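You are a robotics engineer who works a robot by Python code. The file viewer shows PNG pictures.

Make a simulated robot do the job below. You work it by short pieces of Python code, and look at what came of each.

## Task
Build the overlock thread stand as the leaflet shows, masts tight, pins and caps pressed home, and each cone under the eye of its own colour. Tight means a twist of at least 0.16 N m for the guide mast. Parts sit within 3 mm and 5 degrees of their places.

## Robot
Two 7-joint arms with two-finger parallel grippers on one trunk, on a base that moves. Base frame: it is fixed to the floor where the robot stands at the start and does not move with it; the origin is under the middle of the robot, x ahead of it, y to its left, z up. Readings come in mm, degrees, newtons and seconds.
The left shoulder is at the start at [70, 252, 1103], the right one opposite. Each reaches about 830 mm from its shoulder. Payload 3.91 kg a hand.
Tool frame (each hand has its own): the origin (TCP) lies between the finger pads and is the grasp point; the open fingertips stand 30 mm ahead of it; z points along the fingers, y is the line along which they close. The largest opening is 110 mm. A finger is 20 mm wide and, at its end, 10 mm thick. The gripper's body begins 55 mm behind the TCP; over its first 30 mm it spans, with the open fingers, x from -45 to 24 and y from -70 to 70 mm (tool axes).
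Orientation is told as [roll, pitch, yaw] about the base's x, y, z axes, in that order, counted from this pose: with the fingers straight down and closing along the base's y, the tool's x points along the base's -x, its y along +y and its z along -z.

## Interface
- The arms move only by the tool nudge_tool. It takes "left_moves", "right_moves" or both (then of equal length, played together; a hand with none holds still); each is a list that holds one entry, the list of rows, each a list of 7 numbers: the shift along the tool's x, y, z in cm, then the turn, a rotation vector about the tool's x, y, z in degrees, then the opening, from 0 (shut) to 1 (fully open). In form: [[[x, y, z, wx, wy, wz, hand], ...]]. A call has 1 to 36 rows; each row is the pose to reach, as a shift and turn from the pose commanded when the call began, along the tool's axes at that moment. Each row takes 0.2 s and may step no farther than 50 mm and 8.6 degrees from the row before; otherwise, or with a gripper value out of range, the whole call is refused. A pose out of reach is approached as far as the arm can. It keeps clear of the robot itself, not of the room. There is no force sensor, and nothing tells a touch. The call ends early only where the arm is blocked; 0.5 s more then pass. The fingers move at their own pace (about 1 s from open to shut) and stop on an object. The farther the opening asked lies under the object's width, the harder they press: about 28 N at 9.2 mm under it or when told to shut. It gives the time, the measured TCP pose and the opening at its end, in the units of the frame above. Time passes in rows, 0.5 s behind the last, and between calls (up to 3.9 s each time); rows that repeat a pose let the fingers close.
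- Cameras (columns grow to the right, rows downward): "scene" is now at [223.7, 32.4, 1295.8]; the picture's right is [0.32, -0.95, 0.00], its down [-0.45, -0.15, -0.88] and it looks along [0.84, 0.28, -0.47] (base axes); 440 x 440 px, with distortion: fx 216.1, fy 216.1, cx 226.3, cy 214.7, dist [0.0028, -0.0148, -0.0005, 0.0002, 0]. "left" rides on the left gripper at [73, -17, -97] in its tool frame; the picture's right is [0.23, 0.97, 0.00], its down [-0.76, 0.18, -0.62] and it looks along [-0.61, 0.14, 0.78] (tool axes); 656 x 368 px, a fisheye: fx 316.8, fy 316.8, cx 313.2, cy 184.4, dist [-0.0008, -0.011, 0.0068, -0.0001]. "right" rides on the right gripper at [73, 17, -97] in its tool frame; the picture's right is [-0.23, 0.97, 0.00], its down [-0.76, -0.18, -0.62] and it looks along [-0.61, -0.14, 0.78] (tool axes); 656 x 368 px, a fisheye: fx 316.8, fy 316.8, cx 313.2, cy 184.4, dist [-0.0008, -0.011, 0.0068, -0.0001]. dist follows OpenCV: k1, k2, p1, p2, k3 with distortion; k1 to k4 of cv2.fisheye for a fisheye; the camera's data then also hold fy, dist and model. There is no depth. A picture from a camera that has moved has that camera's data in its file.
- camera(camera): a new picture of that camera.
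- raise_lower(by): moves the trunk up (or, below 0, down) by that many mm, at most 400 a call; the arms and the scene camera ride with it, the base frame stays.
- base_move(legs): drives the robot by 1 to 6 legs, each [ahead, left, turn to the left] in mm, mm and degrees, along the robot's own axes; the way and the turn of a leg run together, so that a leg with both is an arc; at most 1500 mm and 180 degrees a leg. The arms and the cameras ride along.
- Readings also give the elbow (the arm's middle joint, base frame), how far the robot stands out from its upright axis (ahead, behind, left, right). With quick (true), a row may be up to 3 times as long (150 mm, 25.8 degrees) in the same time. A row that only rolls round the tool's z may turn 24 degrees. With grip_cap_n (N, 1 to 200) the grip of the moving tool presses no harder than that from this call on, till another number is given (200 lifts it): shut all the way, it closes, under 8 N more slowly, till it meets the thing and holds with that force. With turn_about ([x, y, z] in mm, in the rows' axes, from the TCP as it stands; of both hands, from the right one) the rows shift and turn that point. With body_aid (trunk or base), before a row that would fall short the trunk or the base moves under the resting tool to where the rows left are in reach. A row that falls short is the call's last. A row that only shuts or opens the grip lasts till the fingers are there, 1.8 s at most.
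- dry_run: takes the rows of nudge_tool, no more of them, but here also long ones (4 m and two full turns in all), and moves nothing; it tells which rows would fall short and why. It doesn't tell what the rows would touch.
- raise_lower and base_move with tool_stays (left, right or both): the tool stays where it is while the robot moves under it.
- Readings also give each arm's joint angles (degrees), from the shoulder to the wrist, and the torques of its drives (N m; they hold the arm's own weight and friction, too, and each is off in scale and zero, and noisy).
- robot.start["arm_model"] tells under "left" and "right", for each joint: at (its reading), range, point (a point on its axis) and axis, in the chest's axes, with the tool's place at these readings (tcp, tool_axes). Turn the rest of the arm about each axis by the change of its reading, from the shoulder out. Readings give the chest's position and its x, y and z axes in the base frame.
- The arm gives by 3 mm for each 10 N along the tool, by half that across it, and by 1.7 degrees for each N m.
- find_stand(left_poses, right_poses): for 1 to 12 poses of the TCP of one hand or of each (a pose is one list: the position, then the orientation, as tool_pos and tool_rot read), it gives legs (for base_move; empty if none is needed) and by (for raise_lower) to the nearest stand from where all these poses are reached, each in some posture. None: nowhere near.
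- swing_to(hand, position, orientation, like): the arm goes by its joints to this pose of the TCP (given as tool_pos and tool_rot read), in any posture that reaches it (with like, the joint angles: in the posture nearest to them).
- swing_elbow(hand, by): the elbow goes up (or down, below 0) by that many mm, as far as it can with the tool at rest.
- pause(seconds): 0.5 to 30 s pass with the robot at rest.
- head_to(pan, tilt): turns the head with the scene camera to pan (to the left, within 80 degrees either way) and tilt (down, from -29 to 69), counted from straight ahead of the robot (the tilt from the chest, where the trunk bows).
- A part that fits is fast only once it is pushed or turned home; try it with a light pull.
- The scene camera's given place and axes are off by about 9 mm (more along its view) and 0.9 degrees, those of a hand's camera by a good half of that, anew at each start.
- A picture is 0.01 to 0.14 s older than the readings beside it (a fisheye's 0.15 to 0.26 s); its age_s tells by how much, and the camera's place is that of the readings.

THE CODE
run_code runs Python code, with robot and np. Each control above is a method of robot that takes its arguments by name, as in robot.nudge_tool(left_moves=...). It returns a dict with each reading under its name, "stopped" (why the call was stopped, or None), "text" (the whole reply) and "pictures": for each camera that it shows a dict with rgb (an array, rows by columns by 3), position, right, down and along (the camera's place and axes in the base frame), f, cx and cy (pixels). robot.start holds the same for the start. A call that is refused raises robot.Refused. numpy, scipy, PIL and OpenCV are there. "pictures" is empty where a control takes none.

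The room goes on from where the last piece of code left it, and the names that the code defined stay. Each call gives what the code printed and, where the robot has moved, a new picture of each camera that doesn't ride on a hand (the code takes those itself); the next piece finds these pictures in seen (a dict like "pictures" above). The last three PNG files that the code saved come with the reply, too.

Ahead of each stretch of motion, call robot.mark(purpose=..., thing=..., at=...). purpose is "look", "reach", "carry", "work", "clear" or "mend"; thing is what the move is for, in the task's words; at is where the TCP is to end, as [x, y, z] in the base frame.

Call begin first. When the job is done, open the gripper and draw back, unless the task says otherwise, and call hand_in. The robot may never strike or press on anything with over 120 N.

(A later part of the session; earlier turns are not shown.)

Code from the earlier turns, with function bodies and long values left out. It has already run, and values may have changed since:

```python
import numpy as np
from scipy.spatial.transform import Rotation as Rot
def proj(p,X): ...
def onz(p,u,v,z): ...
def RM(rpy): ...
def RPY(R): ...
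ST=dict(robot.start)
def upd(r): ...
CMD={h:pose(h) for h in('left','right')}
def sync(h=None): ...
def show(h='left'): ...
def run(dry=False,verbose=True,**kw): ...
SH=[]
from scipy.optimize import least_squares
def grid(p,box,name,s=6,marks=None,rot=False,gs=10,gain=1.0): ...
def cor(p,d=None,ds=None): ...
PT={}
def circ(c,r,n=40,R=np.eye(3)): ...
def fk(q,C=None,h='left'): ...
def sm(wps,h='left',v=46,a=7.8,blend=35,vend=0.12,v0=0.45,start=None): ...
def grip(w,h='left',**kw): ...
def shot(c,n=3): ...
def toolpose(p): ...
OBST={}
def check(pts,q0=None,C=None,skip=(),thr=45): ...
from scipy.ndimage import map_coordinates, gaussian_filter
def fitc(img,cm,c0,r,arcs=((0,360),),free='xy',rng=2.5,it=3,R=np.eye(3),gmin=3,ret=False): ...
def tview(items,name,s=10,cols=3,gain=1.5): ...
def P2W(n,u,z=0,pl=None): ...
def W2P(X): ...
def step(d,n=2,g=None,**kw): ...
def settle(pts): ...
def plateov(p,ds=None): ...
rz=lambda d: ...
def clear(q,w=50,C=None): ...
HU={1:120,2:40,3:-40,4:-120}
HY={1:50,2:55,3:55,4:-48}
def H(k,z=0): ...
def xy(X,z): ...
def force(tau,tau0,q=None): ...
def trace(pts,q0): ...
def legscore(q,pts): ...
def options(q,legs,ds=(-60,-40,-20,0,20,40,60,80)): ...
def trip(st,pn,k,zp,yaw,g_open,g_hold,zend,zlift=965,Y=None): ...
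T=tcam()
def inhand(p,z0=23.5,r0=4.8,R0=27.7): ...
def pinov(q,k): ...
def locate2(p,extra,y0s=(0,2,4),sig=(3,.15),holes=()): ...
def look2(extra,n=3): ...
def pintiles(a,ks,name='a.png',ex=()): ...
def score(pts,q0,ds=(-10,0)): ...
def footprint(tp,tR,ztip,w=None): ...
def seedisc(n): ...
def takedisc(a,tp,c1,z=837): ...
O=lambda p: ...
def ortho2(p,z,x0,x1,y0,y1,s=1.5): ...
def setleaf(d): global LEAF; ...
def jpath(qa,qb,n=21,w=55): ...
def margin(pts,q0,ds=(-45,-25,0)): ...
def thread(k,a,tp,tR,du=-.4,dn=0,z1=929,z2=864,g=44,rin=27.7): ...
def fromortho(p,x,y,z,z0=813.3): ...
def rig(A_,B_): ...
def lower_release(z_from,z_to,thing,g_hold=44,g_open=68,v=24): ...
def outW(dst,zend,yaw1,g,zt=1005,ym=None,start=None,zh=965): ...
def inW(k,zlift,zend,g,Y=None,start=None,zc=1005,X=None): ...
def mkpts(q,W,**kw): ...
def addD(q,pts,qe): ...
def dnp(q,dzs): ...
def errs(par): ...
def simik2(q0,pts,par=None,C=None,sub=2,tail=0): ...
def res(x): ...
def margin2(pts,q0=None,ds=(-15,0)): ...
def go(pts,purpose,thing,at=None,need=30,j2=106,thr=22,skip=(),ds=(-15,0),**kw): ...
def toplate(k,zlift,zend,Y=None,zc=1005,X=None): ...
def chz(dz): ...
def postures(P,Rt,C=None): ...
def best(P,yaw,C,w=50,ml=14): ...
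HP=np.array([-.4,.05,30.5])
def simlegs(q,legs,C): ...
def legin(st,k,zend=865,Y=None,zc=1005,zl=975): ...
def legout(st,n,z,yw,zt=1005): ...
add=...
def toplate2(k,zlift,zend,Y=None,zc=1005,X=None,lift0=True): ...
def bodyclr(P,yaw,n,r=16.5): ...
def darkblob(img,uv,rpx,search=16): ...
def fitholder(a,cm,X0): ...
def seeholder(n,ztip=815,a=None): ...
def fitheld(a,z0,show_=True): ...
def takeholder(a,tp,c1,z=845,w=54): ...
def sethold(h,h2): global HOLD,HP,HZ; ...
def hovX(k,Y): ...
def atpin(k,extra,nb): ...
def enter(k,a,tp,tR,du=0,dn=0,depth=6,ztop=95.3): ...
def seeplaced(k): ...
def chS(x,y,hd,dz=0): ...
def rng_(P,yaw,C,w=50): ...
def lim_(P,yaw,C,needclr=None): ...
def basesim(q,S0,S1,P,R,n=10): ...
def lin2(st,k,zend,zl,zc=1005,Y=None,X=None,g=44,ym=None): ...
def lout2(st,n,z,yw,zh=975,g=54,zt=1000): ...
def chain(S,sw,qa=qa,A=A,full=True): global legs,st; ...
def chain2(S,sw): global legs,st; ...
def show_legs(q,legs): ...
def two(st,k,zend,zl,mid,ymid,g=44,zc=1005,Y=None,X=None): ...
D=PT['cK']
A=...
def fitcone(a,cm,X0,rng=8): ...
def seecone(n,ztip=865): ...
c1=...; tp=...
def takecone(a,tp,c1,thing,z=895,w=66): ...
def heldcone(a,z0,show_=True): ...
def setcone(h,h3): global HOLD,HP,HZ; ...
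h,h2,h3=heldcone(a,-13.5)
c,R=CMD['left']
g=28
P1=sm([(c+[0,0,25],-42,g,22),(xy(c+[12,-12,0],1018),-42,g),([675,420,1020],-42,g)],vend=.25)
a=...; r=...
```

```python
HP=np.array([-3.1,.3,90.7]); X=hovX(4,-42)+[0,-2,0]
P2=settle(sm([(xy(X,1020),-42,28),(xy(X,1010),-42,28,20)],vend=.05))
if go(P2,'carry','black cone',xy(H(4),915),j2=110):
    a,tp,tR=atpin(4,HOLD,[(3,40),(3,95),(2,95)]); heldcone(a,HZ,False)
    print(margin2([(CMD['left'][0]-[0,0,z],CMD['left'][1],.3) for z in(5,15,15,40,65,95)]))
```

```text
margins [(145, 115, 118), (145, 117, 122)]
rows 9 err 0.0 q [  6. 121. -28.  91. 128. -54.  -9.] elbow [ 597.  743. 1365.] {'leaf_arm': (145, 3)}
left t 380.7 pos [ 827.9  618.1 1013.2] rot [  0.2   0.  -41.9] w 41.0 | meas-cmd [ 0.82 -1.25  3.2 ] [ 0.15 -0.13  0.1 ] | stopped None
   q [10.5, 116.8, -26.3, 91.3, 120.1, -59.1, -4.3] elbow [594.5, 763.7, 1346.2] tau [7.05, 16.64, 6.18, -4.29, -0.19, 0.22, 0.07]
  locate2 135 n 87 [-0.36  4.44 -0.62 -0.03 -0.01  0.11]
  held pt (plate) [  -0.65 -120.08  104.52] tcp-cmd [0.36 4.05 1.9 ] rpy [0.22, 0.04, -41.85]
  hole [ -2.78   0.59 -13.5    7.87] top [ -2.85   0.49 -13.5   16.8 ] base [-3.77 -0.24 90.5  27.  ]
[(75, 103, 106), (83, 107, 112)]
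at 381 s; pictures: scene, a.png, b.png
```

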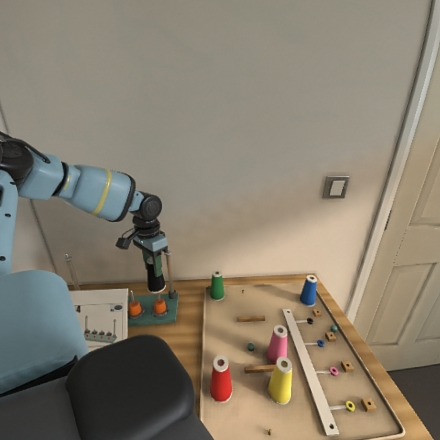

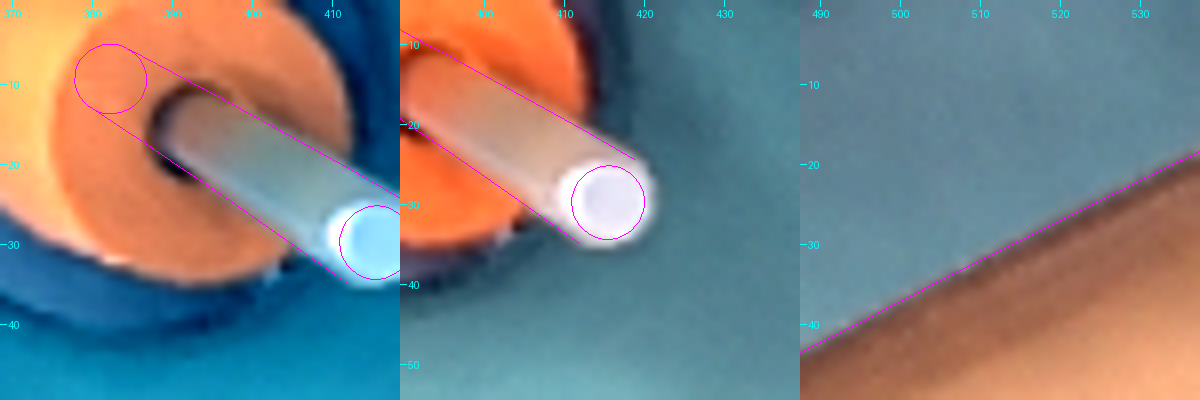

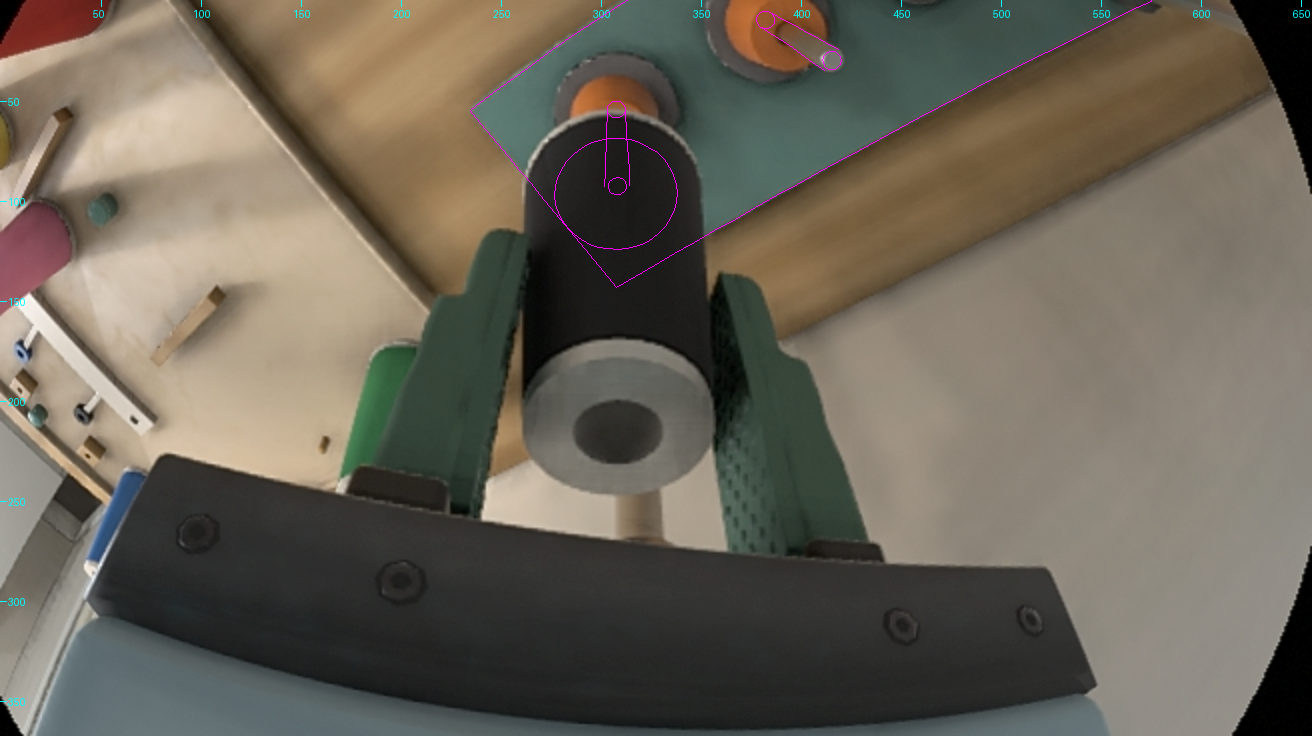

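```python
def down(d,v=26,ref=None):
    c,R=CMD['left']; tau0=np.array(ST['left_joint torques']); z0=ST['left_tool_pos'][2]; d=np.array(d,float)
    W=[(c+d*[1,1,0]+[0,0,max(d[2]*.3,-8)],None,None,12),(c+d,None,None,v)] if np.hypot(*d[:2])>.3 else [(c+d,None,None,v)]
    r=run(left=sm(W,vend=.15,blend=3),verbose=False); F=force(ST['left_joint torques'],tau0); e=ST['left_tool_pos'][2]-z0-d[2]; print('  F',F,'short by',round(e,1),'z',ST['left_tool_pos'][2],r['stopped']); return F,e
d=P2W(0,HU[4],24)-(tp+tR@HP); print(d)
F,e=down(d); b=shot('left',2); heldcone(b,HZ)
```

```text
[  0.64   0.15 -80.52]
  F [-0.74 -0.53 -0.12] short by -1.1 z 931.6 None
  hole [ -2.78   0.6  -13.5    7.87] top [ -2.91   0.54 -13.5   16.8 ] base [-4.12 -0.28 90.5  27.  ]
at 382 s; pictures: scene, a.png
```

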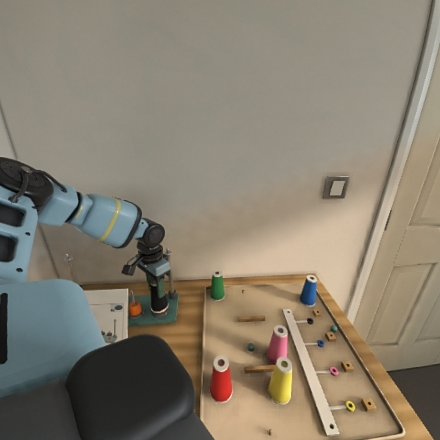

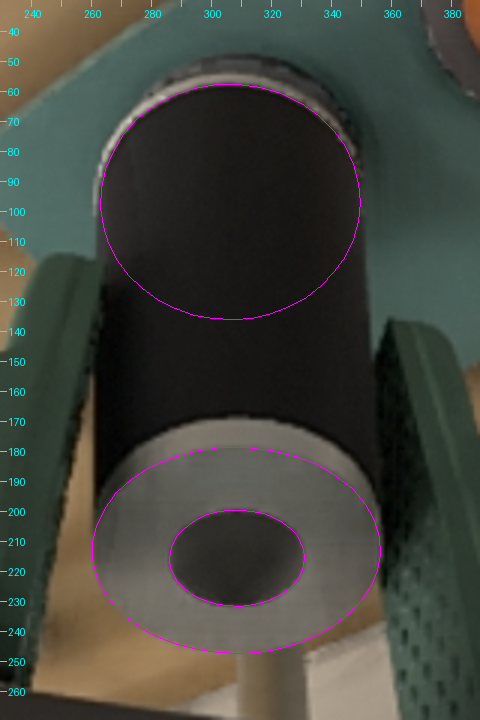

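```python
F,e=down([0,0,-16],v=10); b=shot('left',2); heldcone(b,HZ,False)
grid(b,(200,20,430,270),'a.png',4,gain=1.5)
```

```text
F [-1.05 -0.21 -2.23] short by 1.0 z 916.6 None
  hole [ -2.77   0.61 -13.5    7.87] top [ -2.87   0.5  -13.5   16.8 ] base [-4.17 -0.27 90.5  27.  ]
at 383 s; pictures: scene, a.png
```

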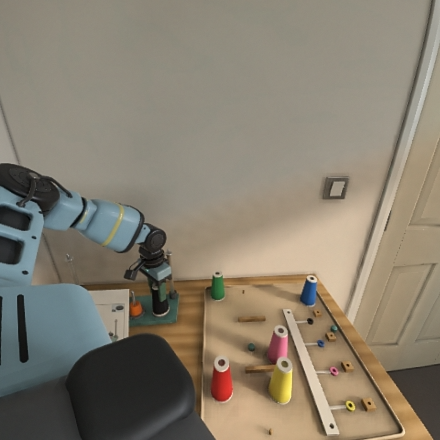

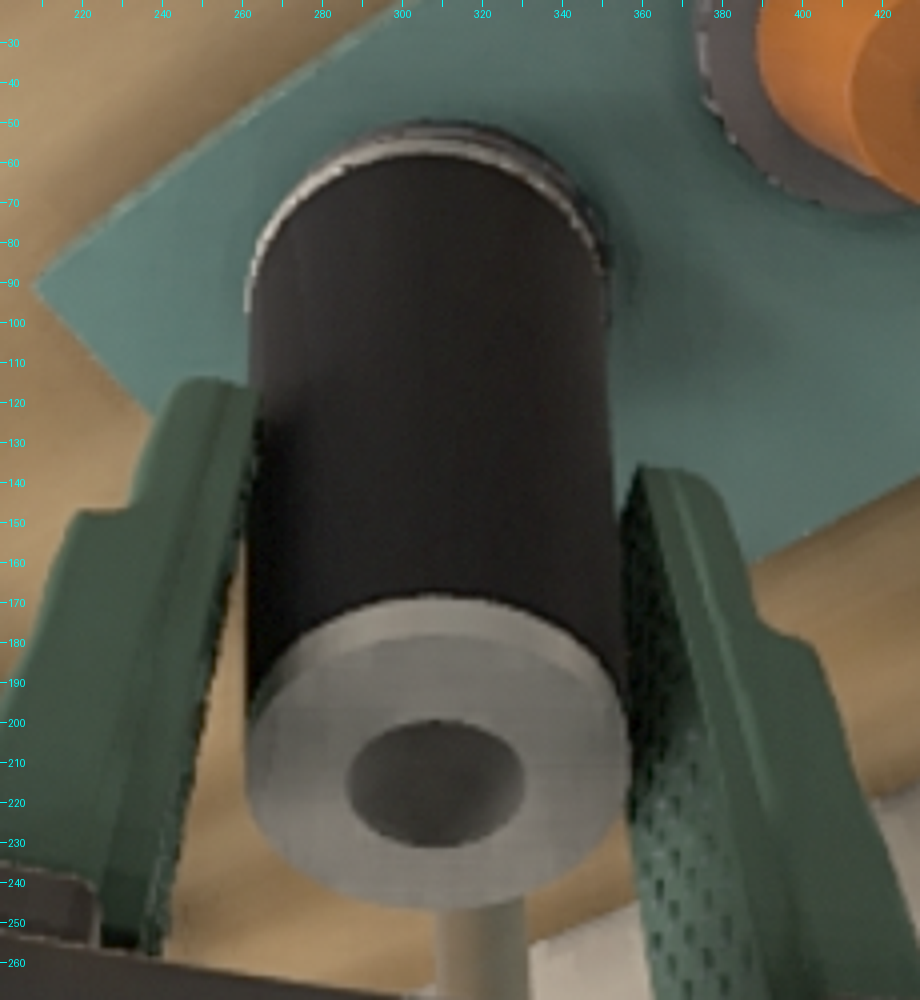

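```python
robot.mark(purpose='clear',thing='black cone',at=list(map(float,xy(CMD['left'][0],985))))
grip(62,verbose=False); b=shot('left',2); heldcone(b,HZ,False)
OBST['cone4']=(H(4)[0],H(4)[1],930,21); OBST['cone4b']=(H(4)[0],H(4)[1],870,27)
c,R=CMD['left']; PT['cY']=np.array([585,272,909.7])
A=sm([(xy(c,985),-42,62,42),([690,500,995],-35,66)],vend=.3); Q=simik2(ST['left_joint angles'],A); check(A,thr=30)
C1=chS(145,459,-73); qa=Q[-1]; p1,R1=fk(qa,C1)[:2]; print(qa.round(),p1,RPY(R1))
cl={}
for t in np.linspace(0,1,11):
    for k,v in clear(qa,66,chS(*(np.array([116.9,464.3,-49.5])*(1-t)+np.array([145,459,-73])*t))).items(): cl[k]=min(cl.get(k,1e9),round(v))
print({k:v for k,v in cl.items() if v<80})
st=(p1,RM([0,0,RPY(R1)[2]])); legs=[]; add('cY',sm([(xy(PT['cY'],985),-50,66),(xy(PT['cY'],895),-50,66,32)],start=st,vend=.05)); add('h1',lin2(st,1,914,1018,1018))
print(simlegs(qa,legs,C1)[0])
```

```text
hole [ -6.09  -0.19 -13.5    8.09] top [ -6.81  -0.32 -13.5   16.8 ] base [-5.36 -1.01 90.5  27.  ]
rows 8 err 0.0 q [ -1. 130. -15. 121. 113. -43.  36.] elbow [ 594.  698. 1402.] {'leaf_hand': (22, 4), 'leaf_arm': (94, 0), 'mastR': (13, 0), 'pin4': (22, 0), 'cone4': (5, 0)}
[ -0. 127. -14. 121. 111. -46.  38.] [683.   261.85 989.25] [  0.13   0.52 -58.45]
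{'leaf_hand': 76, 'cR': 69, 'cY': 63, 'cP': 48}
['cY clr 218 J2 127..133 end(-26,127,J5 76)', 'h1 clr 68 J2 125..145 end(84,136,J5 134)']
at 384 s; pictures: scene
```

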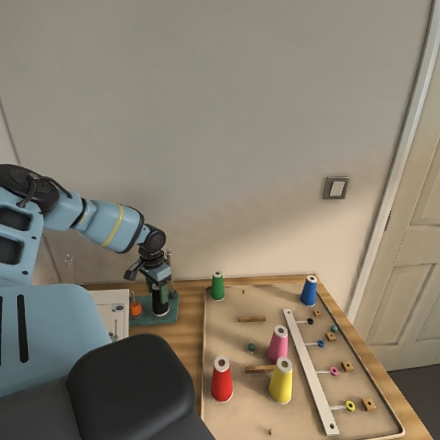

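```python
A1=settle(sm([(xy(c,1000),-42,62,42)],vend=.1)); run(left=A1,verbose=False)
a,tp,tR=look2([]); q=cor(a)
c1=fitc(a['rgb'],q,H(4,112.2),7.8,free='xyr',rng=6); c2=fitc(a['rgb'],q,c1[:3],16.8,free='xyr',rng=3); print(W2P(c1[:3]),c1[3],W2P(c2[:3]),c2[3])
grid(a,(220,0,420,180),'a.png',6,[proj(q,circ(H(4,112.2),16.8)),proj(q,circ(H(4,112.2),7.8)),proj(q,circ(H(4,8),27)),proj(q,circ(H(4,0),27.7)),proj(q,circ(H(4,95.3),3))],gain=1.5)
```

```text
locate2 139 n 105 [-1.06  2.39 -1.09 -0.06 -0.02  0.15]
  held pt (plate) [  -1.76 -121.43   93.7 ] tcp-cmd [-1.3   2.3   1.08] rpy [0.31, 0.08, -41.88]
[  -0.27 -122.35  112.2 ] 7.9277040126910245 [  -0.35 -122.3   112.2 ] 17.29931408841662
at 385 s; pictures: scene, a.png
```

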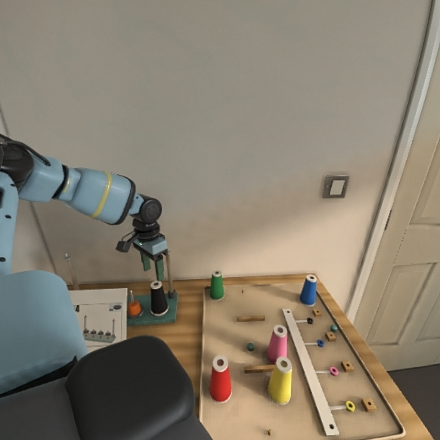

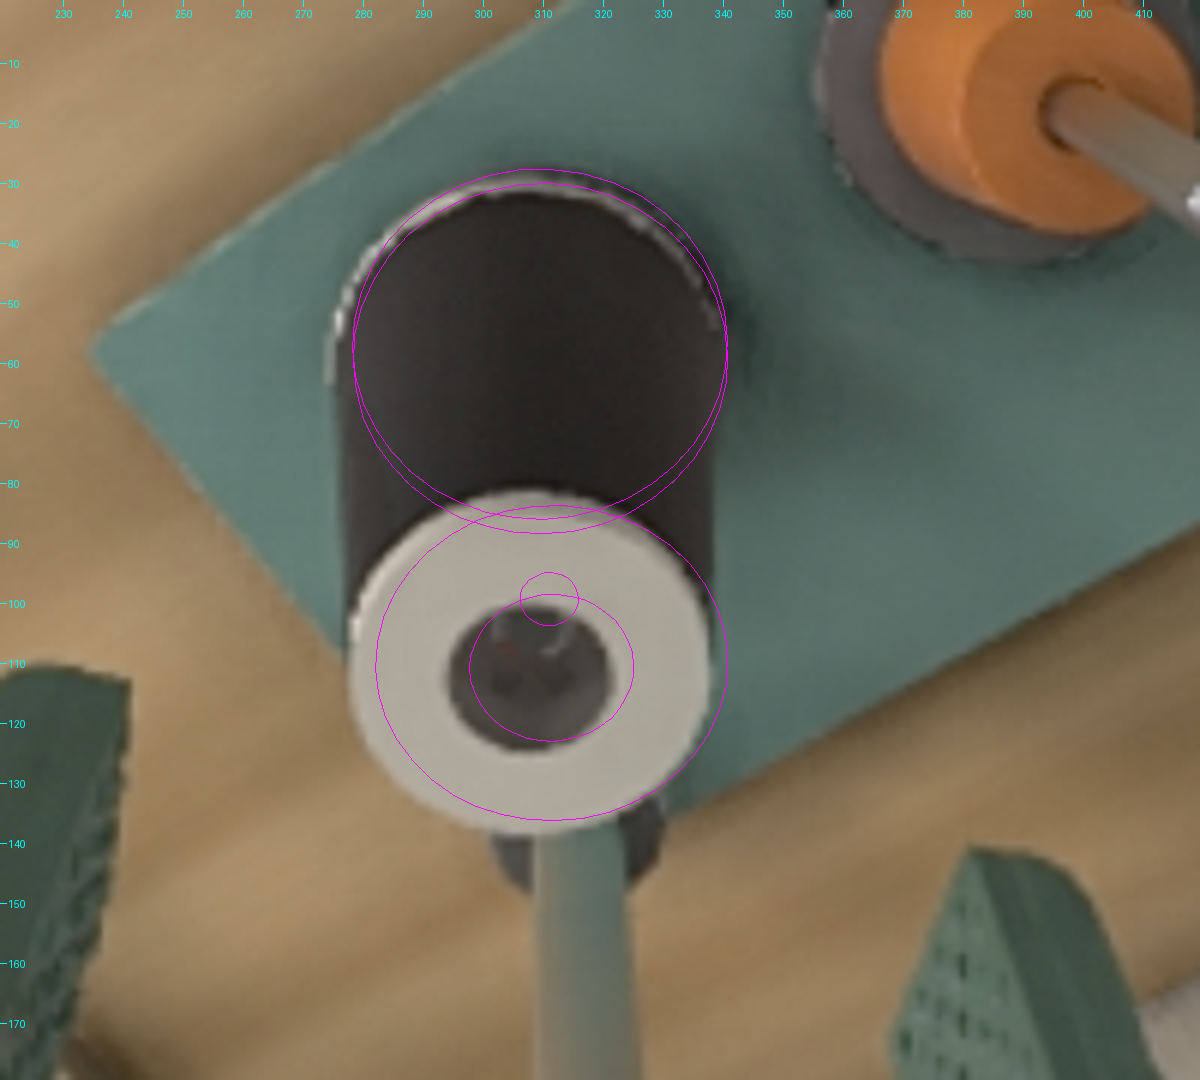

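```python
cb=fitc(a['rgb'],q,P2W(0,-122,8.5),27,arcs=((95,215),),free='xy',rng=3); print('base',W2P(cb[:3]))
for z in(111,112.2,113.5): 
    c1=fitc(a['rgb'],q,H(4,z)+[0,-2,0],7.8,free='xyr',rng=4); print(z,W2P(c1[:3]),c1[3])
p3=fitc(a['rgb'],q,H(3,95.3),3,free='xyr',rng=2.5); print('pin3 top',W2P(p3[:3]),p3[3])
h3_=fitc(a['rgb'],q,H(3,40),15.3,free='xyr',rng=2.5); print('holder3 top',W2P(h3_[:3]),h3_[3])
pintiles(a,[(3,95),(4,100),(4,8)],ex=[P2W(-40,-175)])
```

```text
base [  -0.43 -122.46    8.5 ]
111 [   0.21 -122.67  111.  ] 7.9855083086310925
112.2 [  -0.27 -122.34  112.2 ] 7.926580873954094
113.5 [  -0.79 -121.99  113.5 ] 7.864616126747228
pin3 top [ -0.39 -39.54  95.3 ] 3.627941565560537
holder3 top [  0.39 -39.87  40.  ] 15.397505028445465
at 385 s; pictures: a.png
```

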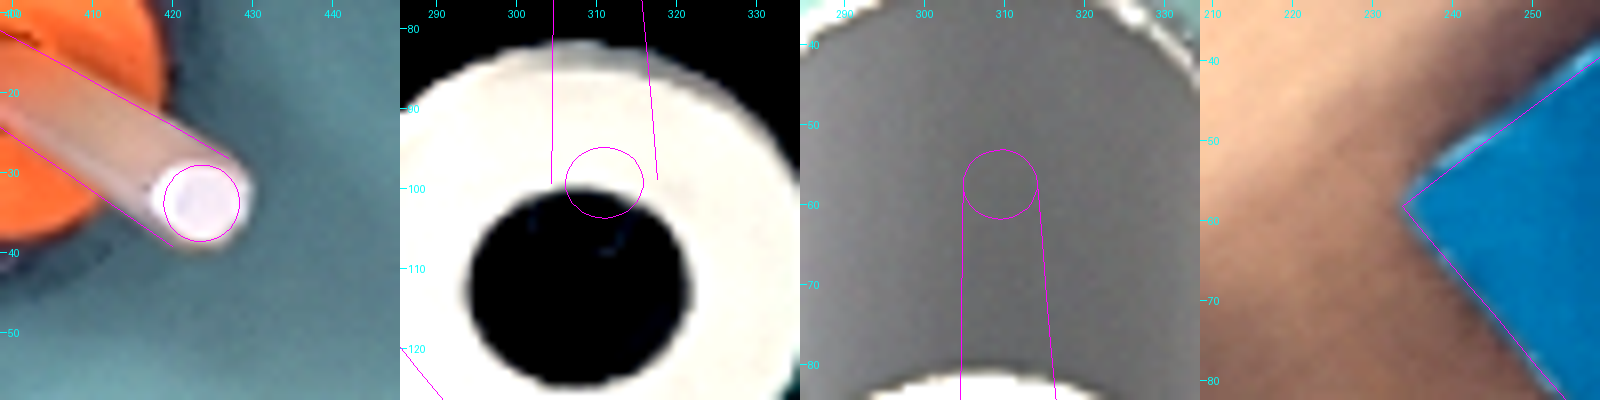

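```python
c,R=CMD['left']; Xc=P2W(-.35,-122.4); tgt=c+np.array([Xc[0]-tp[0],Xc[1]-tp[1]+1,917-tp[2]])
robot.mark(purpose='mend',thing='black cone',at=list(map(float,tgt)))
run(left=sm([(tgt,None,62,30)],vend=.15),verbose=False); grip(28)
def conepose(k,extra_k=()):
    a=shot('left',3); z0=toolpose(a)[0][2]-929; h,h2,h3=heldcone(a,z0,False); setcone(h,h3)
    tp,tR=locate2(a,HOLD); z0=tp[2]-928.9; h,h2,h3=heldcone(a,z0,False)
    top=W2P(tp+tR@h[:3]); base=W2P(tp+tR@h3[:3]); print('  top',top,'base',base); q=cor(a)
    grid(a,(150,0,480,270),'a.png',4,plateov(a)[:4]+[proj(q,circ(H(j,z),r_)) for j in(1,2,3,4) for z,r_ in((0,27.7),)]+[proj(q,circ(H(k,8),27)),proj(q,circ(H(k,112.2),7.8))]+sum([pinov(q,j) for j in extra_k],[]),gain=1.5,gs=20)
    return a,tp,tR,top,base
a,tp,tR,top,base=conepose(4,(3,))
```

```text
left t 387.2 pos [831.7 617.9 916.6] rot [  0.3   0.1 -42. ] w 40.6 | meas-cmd [-0.27 -0.37  0.68] [ 0.29 -0.13 -0.  ] | stopped None
   q [-7.0, 107.2, -14.7, 86.8, 112.1, -52.7, -1.5] elbow [621.6, 753.2, 1284.9] tau [8.2, 15.43, 5.13, -3.71, -0.16, 0.12, 0.0]
  hole [ -0.73   2.13 -12.03   8.02] top [ -1.36   1.66 -12.03  16.8 ] base [-0.42 -1.15 91.97 27.  ]
  locate2 140 n 66 [ 0.59  2.93 -0.2  -0.02 -0.01  0.36]
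  hole [ -0.67   2.12 -12.1    8.  ] top [ -1.27   1.64 -12.1   16.8 ] base [-0.4  -1.19 91.9  27.  ]
  top [   3.94 -120.34  112.23] base [   1.59 -121.89    8.22]
at 387 s; pictures: scene, a.png
```

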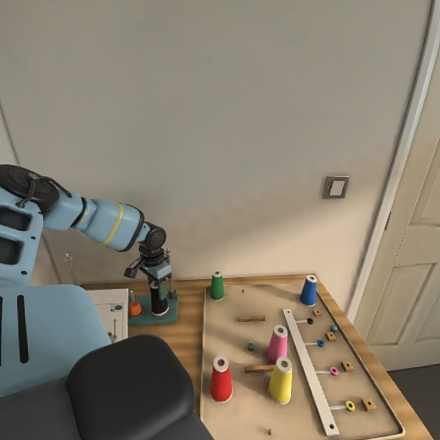

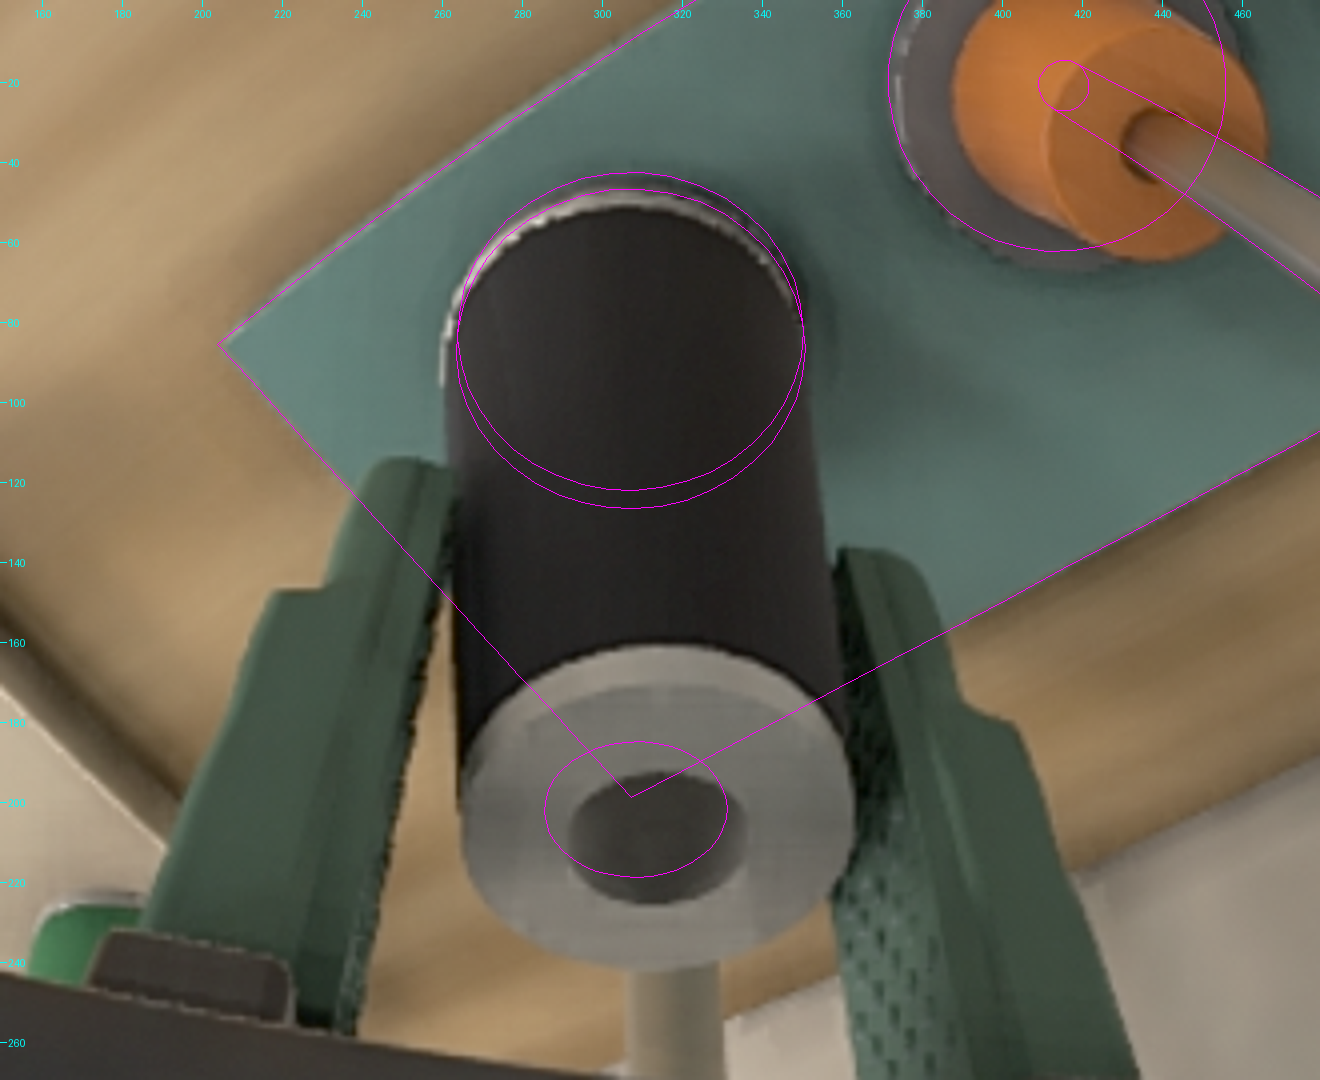

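```python
def ridge(img,cm,c0,r,arcs=((-100,100),),rng=3.5,free='xy',R=np.eye(3)):
    c=np.r_[np.array(c0,float),r]; th=np.radians(np.concatenate([np.arange(a_,b_,3.) for a_,b_ in arcs])); idx=['xyzr'.index(k) for k in free]
    U=np.stack([np.cos(th),np.sin(th),0*th],1)@R.T; Tn=np.stack([-np.sin(th),np.cos(th),0*th],1)@R.T; I=gaussian_filter(img.astype(float).min(2),.4); f=lambda c:proj(cm,c[:3]+c[3]*U)
    for it in range(3):
        uv=f(c); t=proj(cm,c[:3]+c[3]*U+.01*Tn)-uv; n=np.stack([t[:,1],-t[:,0]],1); n/=np.linalg.norm(n,axis=1)[:,None]
        tt=np.arange(-rng,rng+.01,.125); S_=lambda o:map_coordinates(I,[uv[:,None,1]+(tt+o)[None]*n[:,None,1],uv[:,None,0]+(tt+o)[None]*n[:,None,0]],order=3,mode='nearest')
        V=S_(0)-np.maximum(S_(2.2),S_(-2.2)); k=V.argmax(1); w=np.clip(V.max(1)/20,0,1); E=uv+tt[k][:,None]*n
        def res(x):
            cc=c.copy(); cc[idx]=x; return ((f(cc)-E)*n).sum(1)*w
        c[idx]=least_squares(res,c[idx],loss='cauchy',f_scale=.3).x; rng=2
    return c
for i,z0 in((133,-13.5),(136,-13.5),(137,-13.5),(138,-13.5),(140,-12.1)):
    print(i,SH[i]['w'],ridge(SH[i]['rgb'],T,[-2,0,z0+103],27.2,arcs=((-80,80),),free='xyr'),ridge(SH[i]['rgb'],T,[-2,0,z0+103],27.2,arcs=((-80,80),)))
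print('139',W2P(ridge(SH[139]['rgb'],cor(SH[139]),P2W(0,-122,9.2),27.2,arcs=((60,215),))[:3]))
step([-.5,1.4,3],2,verbose=False)
def conefoot(k,extra_k=()):
    a=shot('left',3); tp,tR=locate2(a,HOLD); f_=ridge(a['rgb'],T,[HP[0],HP[1],HP[2]-1.2],27.2,arcs=((-80,80),)); h,h2,h3=heldcone(a,HZ,False)
    foot=W2P(tp+tR@f_[:3]); print('  foot tool',f_[:3],'plate',foot,'top plate',W2P(tp+tR@h[:3])); q=cor(a)
    grid(a,(150,0,480,200),'a.png',4,plateov(a)[:4]+[proj(q,circ(H(j,0),27.7)) for j in(1,2,3,4)]+[proj(T,circ(f_[:3],27.2))[[*range(0,10)]],proj(T,circ(f_[:3],27.2))[[*range(30,40)]]]+sum([pinov(q,j) for j in extra_k],[]),gain=1.5,gs=20)
    return a,tp,tR,foot
a,tp,tR,foot=conefoot(4,(3,))
```

```text
133 41.0 [-4.39 -0.41 89.5  28.15] [-3.05 -0.73 89.5  27.2 ]
136 41.0 [-3.22 -0.61 89.5  27.55] [-2.82 -0.74 89.5  27.2 ]
137 41.0 [-3.45 -0.66 89.5  27.6 ] [-3.02 -0.82 89.5  27.2 ]
138 61.8 [-4.71 -1.43 89.5  27.8 ] [-3.99 -1.46 89.5  27.2 ]
140 40.6 [ 0.08 -1.74 90.9  27.8 ] [ 0.76 -1.93 90.9  27.2 ]
139 [  -1.31 -121.85    9.2 ]
  locate2 141 n 68 [-0.36  1.87 -0.93 -0.04 -0.    0.24]
  hole [ -0.74   2.13 -12.03   8.01] top [ -1.37   1.73 -12.03  16.8 ] base [-0.44 -1.28 91.97 27.  ]
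  foot tool [ 0.72 -1.94 90.97] plate [  -1.79 -119.18   13.31] top plate [   1.8  -117.87  116.33]
at 388 s; pictures: scene, a.png
```

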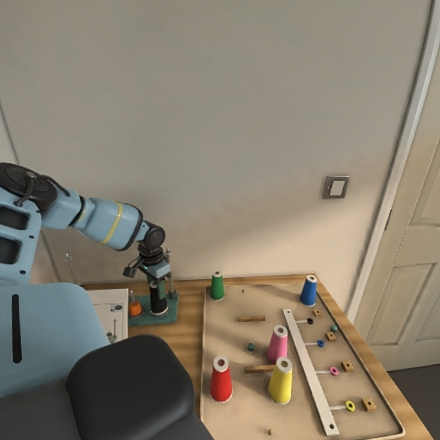

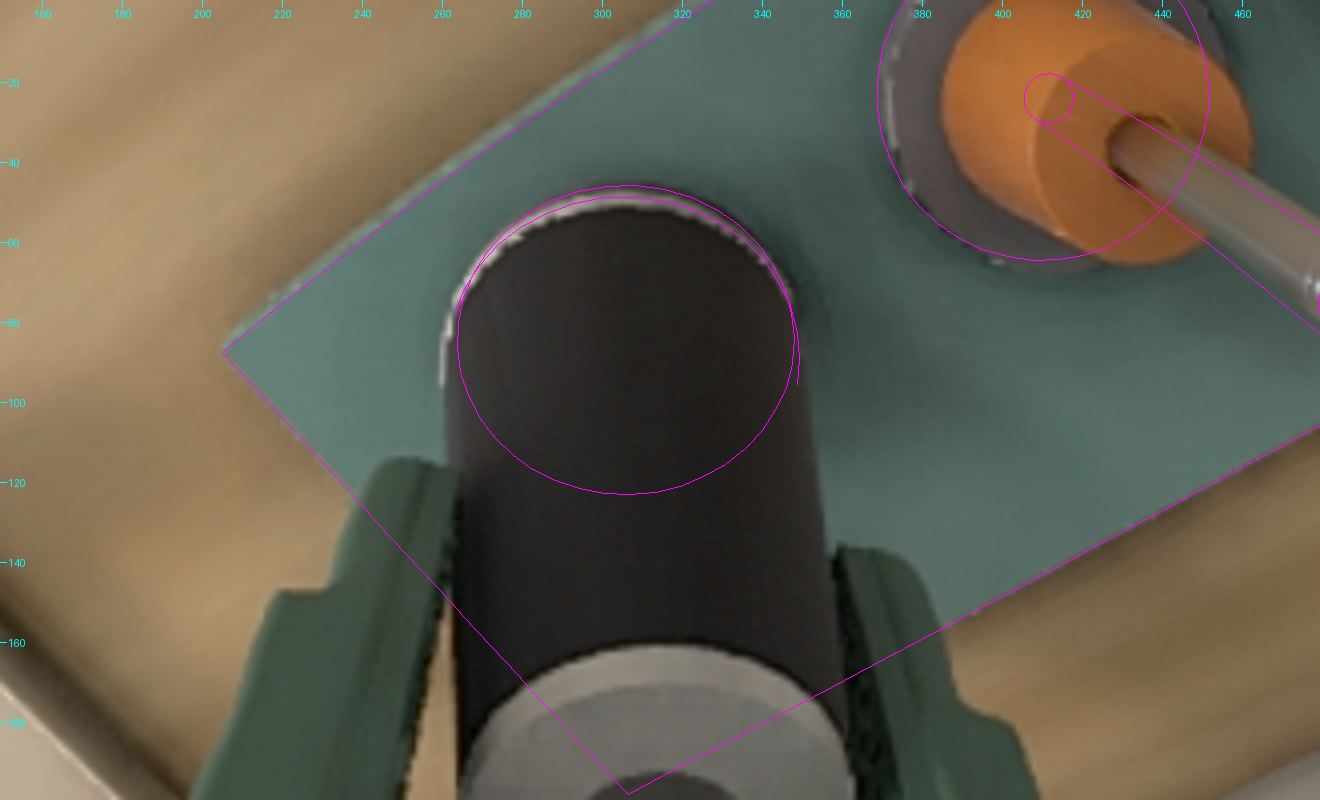

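```python
def conefoot(k,extra_k=()):
    a=shot('left',3); tp,tR=locate2(a,HOLD); f_=ridge(a['rgb'],T,[HP[0],HP[1],HP[2]-1.2],27.8,arcs=((-80,80),)); h,h2,h3=heldcone(a,HZ,False)
    foot=W2P(tp+tR@f_[:3]); print('  foot tool',f_[:3],'plate',foot,'top plate',W2P(tp+tR@h[:3])); q=cor(a)
    grid(a,(150,0,480,200),'a.png',4,plateov(a)[:4]+[proj(q,circ(H(j,0),27.7)) for j in(1,2,3,4)]+sum([pinov(q,j) for j in extra_k],[]),gain=1.5,gs=20)
    return a,tp,tR,foot
d=P2W(.8,-.2)-P2W(0,0); F,e=down([d[0],d[1],-4.0],v=4)
a,tp,tR,foot=conefoot(4,(3,))
if np.hypot(foot[0],foot[1]+120)<1.5:
    robot.mark(purpose='clear',thing='black cone',at=list(map(float,xy(CMD['left'][0],1005))))
    grip(62,verbose=False); a,tp,tR,foot=conefoot(4,(3,))
```

```text
F [ 1.69 -1.51 -4.23] short by -1.0 z 916.8 None
  locate2 142 n 67 [ 0.97  2.86  0.03 -0.04 -0.02  0.22]
  hole [ -1.14   2.05 -12.03   7.95] top [ -1.59   1.54 -12.03  16.8 ] base [ 0.05 -1.1  91.97 27.  ]
  foot tool [ 0.57 -1.5  90.97] plate [   0.21 -119.55    9.71] top plate [   3.69 -119.05  112.72]
  locate2 143 n 63 [ 0.99  2.48  0.06 -0.05 -0.03  0.2 ]
  hole [ -0.29  -0.62 -12.03   8.14] top [ -1.1   -0.85 -12.03  16.8 ] base [ 0.2  -1.43 91.97 27.  ]
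  foot tool [ 0.62 -1.75 90.97] plate [   0.02 -119.55    8.76] top plate [   1.15 -120.04  111.76]
at 389 s; pictures: scene, a.png
```

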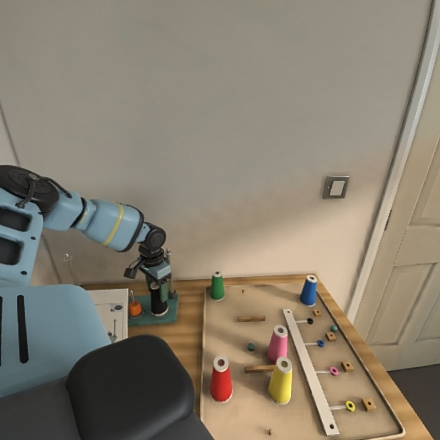

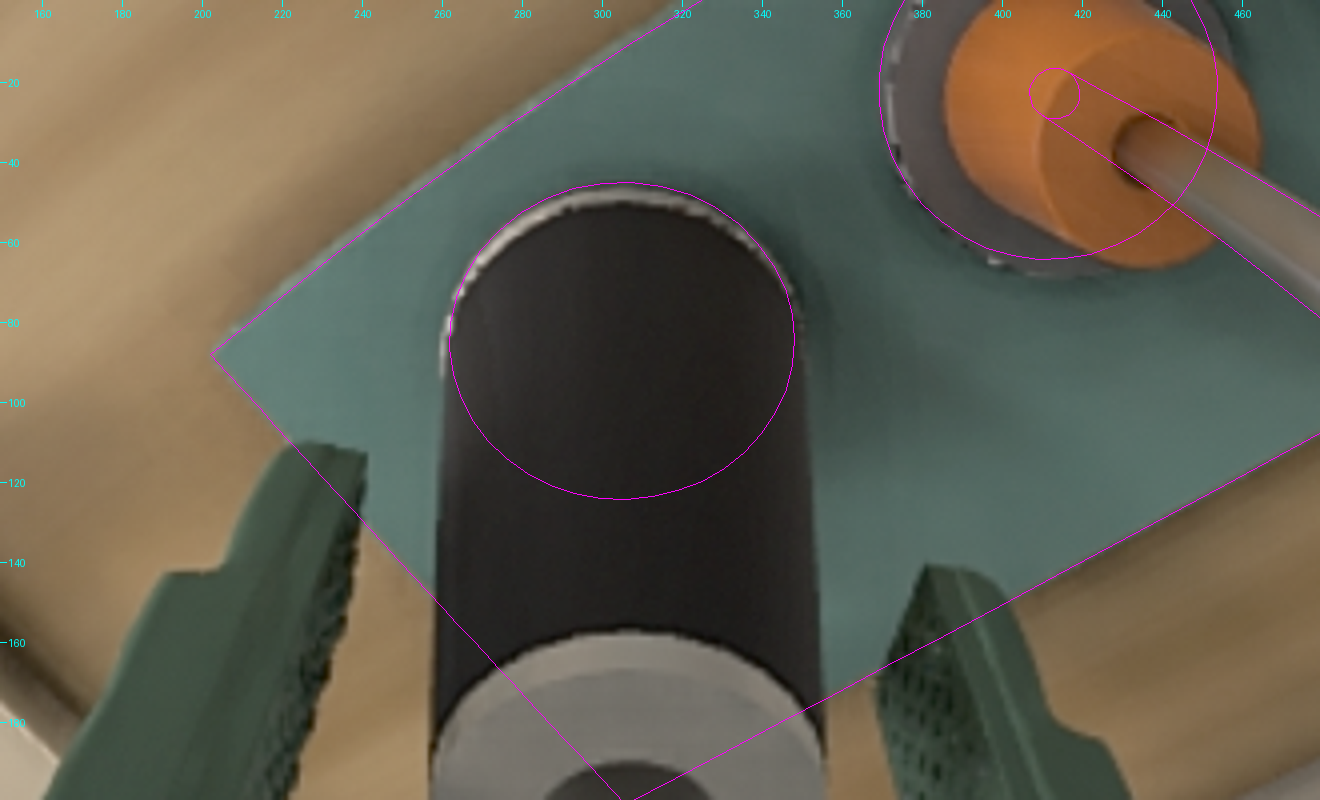

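```python
c,R=CMD['left']
A=sm([(xy(c,1000),-42,62,42),([785,530,1005],-35,66),([690,480,1000],-25,66)],vend=.3)
if go(A,'reach','yellow cone',xy(PT['cY'],895),j2=100,skip=('cone4','cone4b','pin4','hold4'),thr=40):
    r=upd(robot.base_move(legs=[[18,22,-23.5]])); print(r['stopped'],ST['robot x, y, heading']); sync(); show('left')
    a=shot('left',2); q=cor(a)
    grid(a,(0,0,656,368),'b.png',2,[proj(q,circ(PT[n],16.8)) for n in('cY','cP')]+[proj(q,circ(PT[n],4.5)) for n in('bh1','eY','eP')],gs=50,gain=1.3)
```

```text
margins [(92, 105, 110), (97, 108, 113)]
rows 8 err 0.0 q [ -4. 133. -11. 120. 117. -42.  47.] elbow [ 597.  678. 1408.] {'leaf_arm': (97, 0), 'mastR': (9, 0)}
left t 391.3 pos [687.9 479.7 999.7] rot [  0.3  -0.3 -25. ] w 65.9 | meas-cmd [-2.1 -0.3 -0.3] [ 0.15 -0.4   0.  ] | stopped None
   q [-4.4, 133.6, -11.1, 120.3, 116.6, -41.4, 47.3] elbow [597.0, 673.8, 1412.3] tau [9.99, 9.31, 3.79, -3.97, -0.01, 0.1, -0.03]
None [147.9, 460.2, -73.1]
left t 393.0 pos [675.1 248.  999. ] rot [  0.3  -0.2 -48.3] w 65.9 | meas-cmd [0. 0. 0.] [0. 0. 0.] | stopped None
   q [-4.5, 133.4, -11.2, 120.1, 116.6, -41.4, 47.1] elbow [667.0, 464.9, 1408.7] tau [9.85, 9.37, 4.17, -3.79, -0.11, 0.23, 0.02]
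at 393 s; pictures: scene, b.png
```

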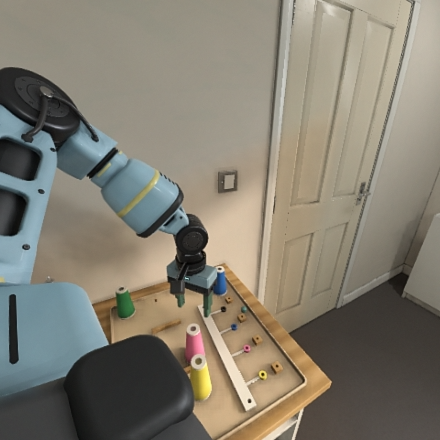

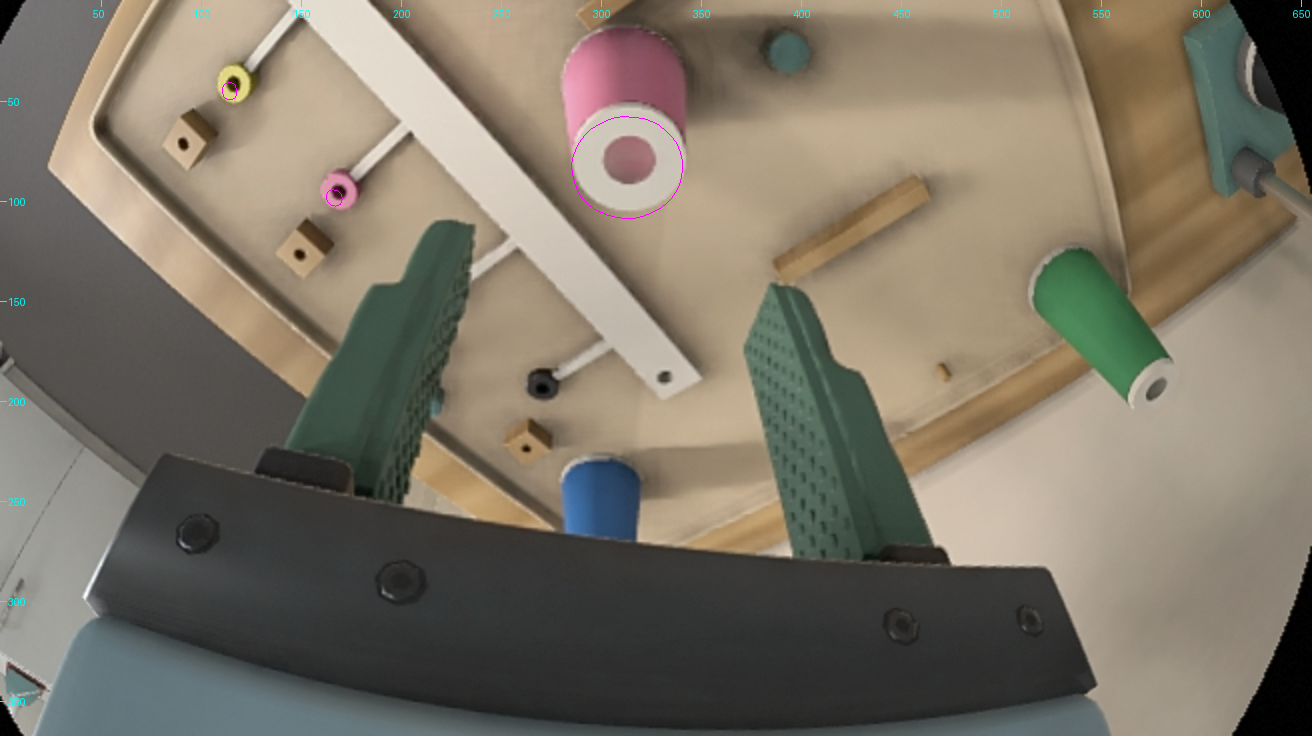

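```python
tp,tR=toolpose(a); c1,c2=fitcone(a,q,PT['cP']+[-1,1.5,0],5); PT['cP']=c1[:3]
CMD['left']=(CMD['left'][0],Rot.from_rotvec(np.radians([.1,-.05,0])).as_matrix()@RM([0,0,-48.4])); c,R=CMD['left']
tgt=c+np.array([c1[0]-tp[0],c1[1]-tp[1],940-tp[2]])
robot.mark(purpose='reach',thing='pink cone',at=list(map(float,xy(PT['cP'],895))))
run(left=settle(sm([(tgt,-45,66,30)],vend=.05)))
a,tp,tR,c1=seecone('cP')
c,R=CMD['left']; st=(np.array(xy(c,895)),R); B=[st+(.5,)]*2+lin2(st,2,914,1018,1018); print(margin2(B,ds=(-30,-15,0)))
```

```text
hole [670.99 257.98 909.66   7.91] top [670.6  258.02 909.66  17.21]
left t 394.3 pos [670.6 256.3 939.3] rot [  0.2  -0.1 -45.1] w 65.9 | meas-cmd [ 0.18 -0.08 -0.26] [ 0.07 -0.21 -0.1 ] | stopped None
   q [-15.2, 130.8, -9.2, 120.0, 105.9, -34.7, 58.8] elbow [687.5, 436.7, 1380.7] tau [9.59, 8.51, 3.78, -3.1, -0.02, 0.08, -0.01]
  hole [670.41 255.81 909.66   7.92] top [670.41 255.76 909.66  16.96]
cP tcp [670.57 257.34 939.83] d [-0.16 -1.59]
[(88, 120, 134), (89, 123, 135), (89, 126, 135)]
at 394 s; pictures: scene, a.png
```

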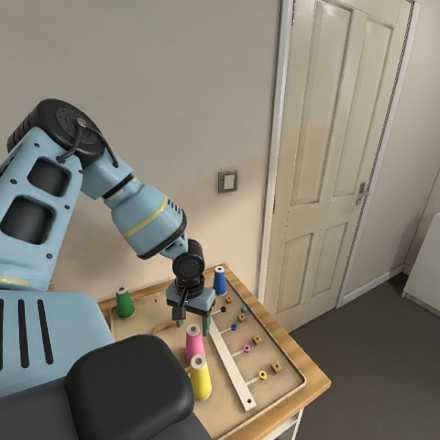

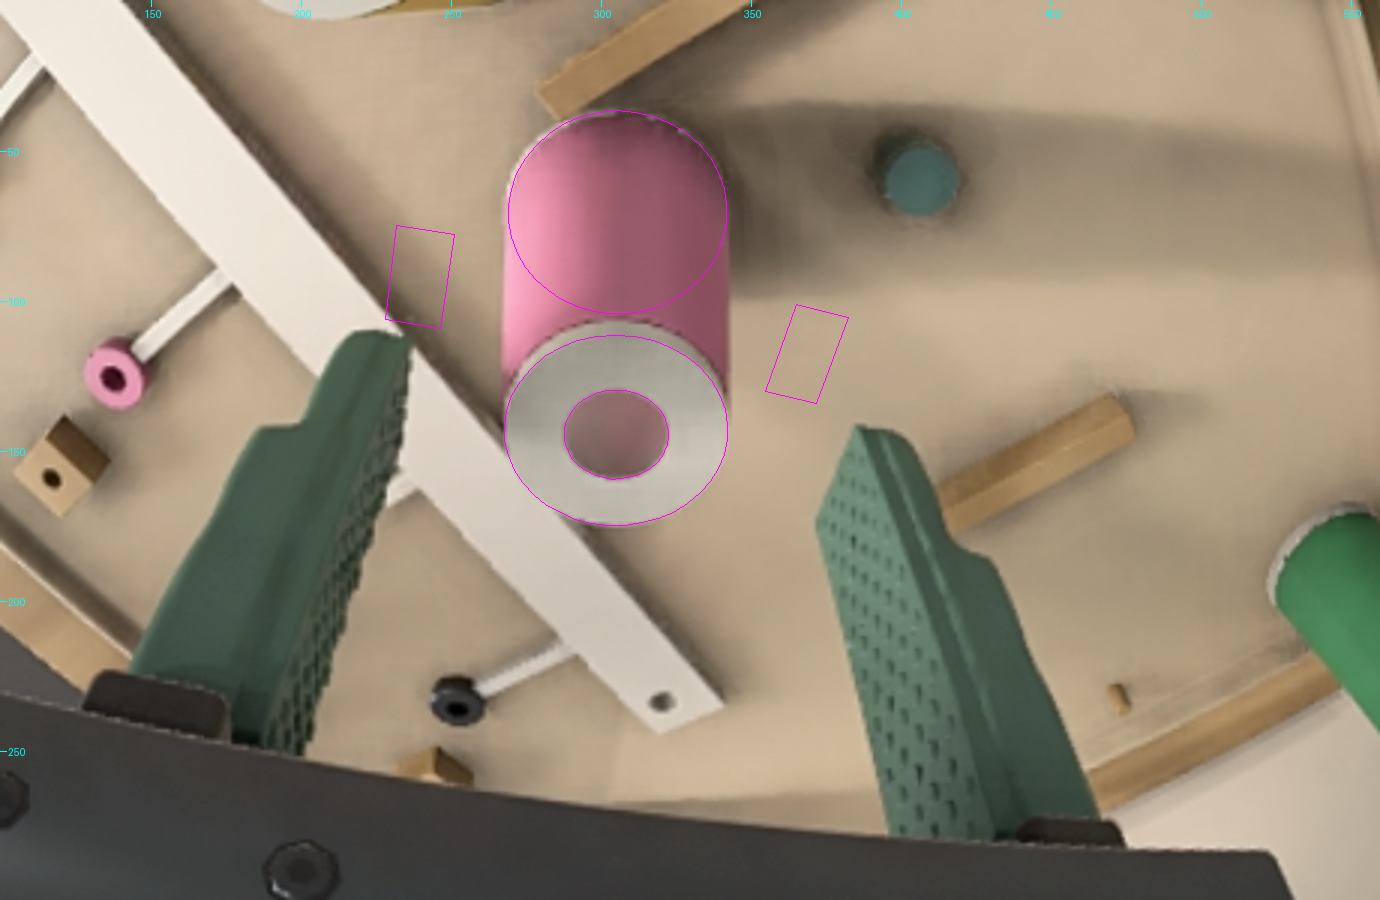

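```python
a,h,h2,h3=takecone(a,tp,c1,'pink cone'); setcone(h,h3); OBST.pop('cP',None)
f_=ridge(a['rgb'],T,[h[0],h[1],HP[2]-1.2],27.8,arcs=((-80,80),)); print(f_); HP[:2]=(f_[:2]+h[:2])/2
def conepath(k,zl=1000,zc=1036,st=None,xm=800):
    c,R=st or CMD['left']; y0=RPY(R)[2]; Y=HY[k]; X=hovX(k,Y); g=28
    return settle(sm([(c+[0,0,25],y0,g,22),(xy(c,zl),y0,g),([(c[0]+xm)/2,(c[1]+520)/2,zc],y0+(Y-y0)*.3,g),([xm,520,zc],y0+(Y-y0)*.6,g),(xy(X,zc+3),Y,g),(xy(X,921+HP[2]),Y,g,24)],start=(c,R),vend=.05,blend=25))
def coneclr(pts,skip=()):
    o={}
    for p,R,g in pts:
        b_=p+R@HP
        for n,(x,y,zt,rr) in OBST.items():
            if n in skip: continue
            rr={'c':17 if zt>900 else rr}.get(n[0],rr); o[n]=min(o.get(n,1e9),round(float(np.hypot(max(np.hypot(b_[0]-x,b_[1]-y)-28-rr,0),max(b_[2]-zt,0)))))
    return {k:v for k,v in o.items() if v<40}
pts=conepath(2); print(coneclr(pts))
if go(pts,'carry','pink cone',xy(H(2),915),j2=112):
    a,tp,tR=atpin(2,HOLD,[(3,40),(3,95),(4,112)]); heldcone(a,HZ,False)
```

```text
left t 396.0 pos [671.6 254.8 895.1] rot [  0.2  -0.1 -45.1] w 41.3 | meas-cmd [1.34 0.01 0.37] [ 0.07 -0.21 -0.1 ] | stopped None
   q [-25.9, 130.9, -5.7, 116.9, 100.3, -29.5, 63.9] elbow [693.0, 410.9, 1347.0] tau [11.13, 8.1, 3.39, -2.51, -0.08, 0.21, -0.02]
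  z0 -14.082683131382964
  hole [  0.86   0.37 -14.08   7.97] top [  0.6    0.25 -14.08  16.8 ] base [ 1.13  0.92 89.92 27.  ]
[ 0.32 -0.07 88.92 27.8 ]
{'pin2': 8, 'pin3': 35, 'pin4': 34, 'cone4': 17}
  margins [(156, 124, 135), (157, 127, 136)]
rows 19 err 0.0 q [  61.  141. -110.   88.  140.  -50.   32.] elbow [ 570.  732. 1383.] {'leaf_arm': (161, 18)}
left t 400.0 pos [ 815.3  780.2 1010.1] rot [-0.4 -0.4 37.8] w 41.2 | meas-cmd [ 0.57  1.19 -1.02] [-0.07 -0.56 -0.2 ] | stopped None
   q [61.0, 141.2, -110.3, 88.2, 140.1, -49.3, 31.1] elbow [571.5, 732.6, 1383.0] tau [-8.14, 12.11, 3.6, -5.51, -0.13, 0.18, -0.01]
  locate2 147 n 63 [ 0.38  1.66  1.19 -0.   -0.01  0.05]
  held pt (plate) [  0.87  40.91 104.76] tcp-cmd [1.27 3.56 0.44] rpy [-0.31, -0.33, 37.82]
  hole [  0.77   0.41 -14.08   7.94] top [  0.47   0.35 -14.08  16.8 ] base [ 2.34 -0.18 89.92 27.  ]
at 400 s; pictures: scene, a.png, b.png
```

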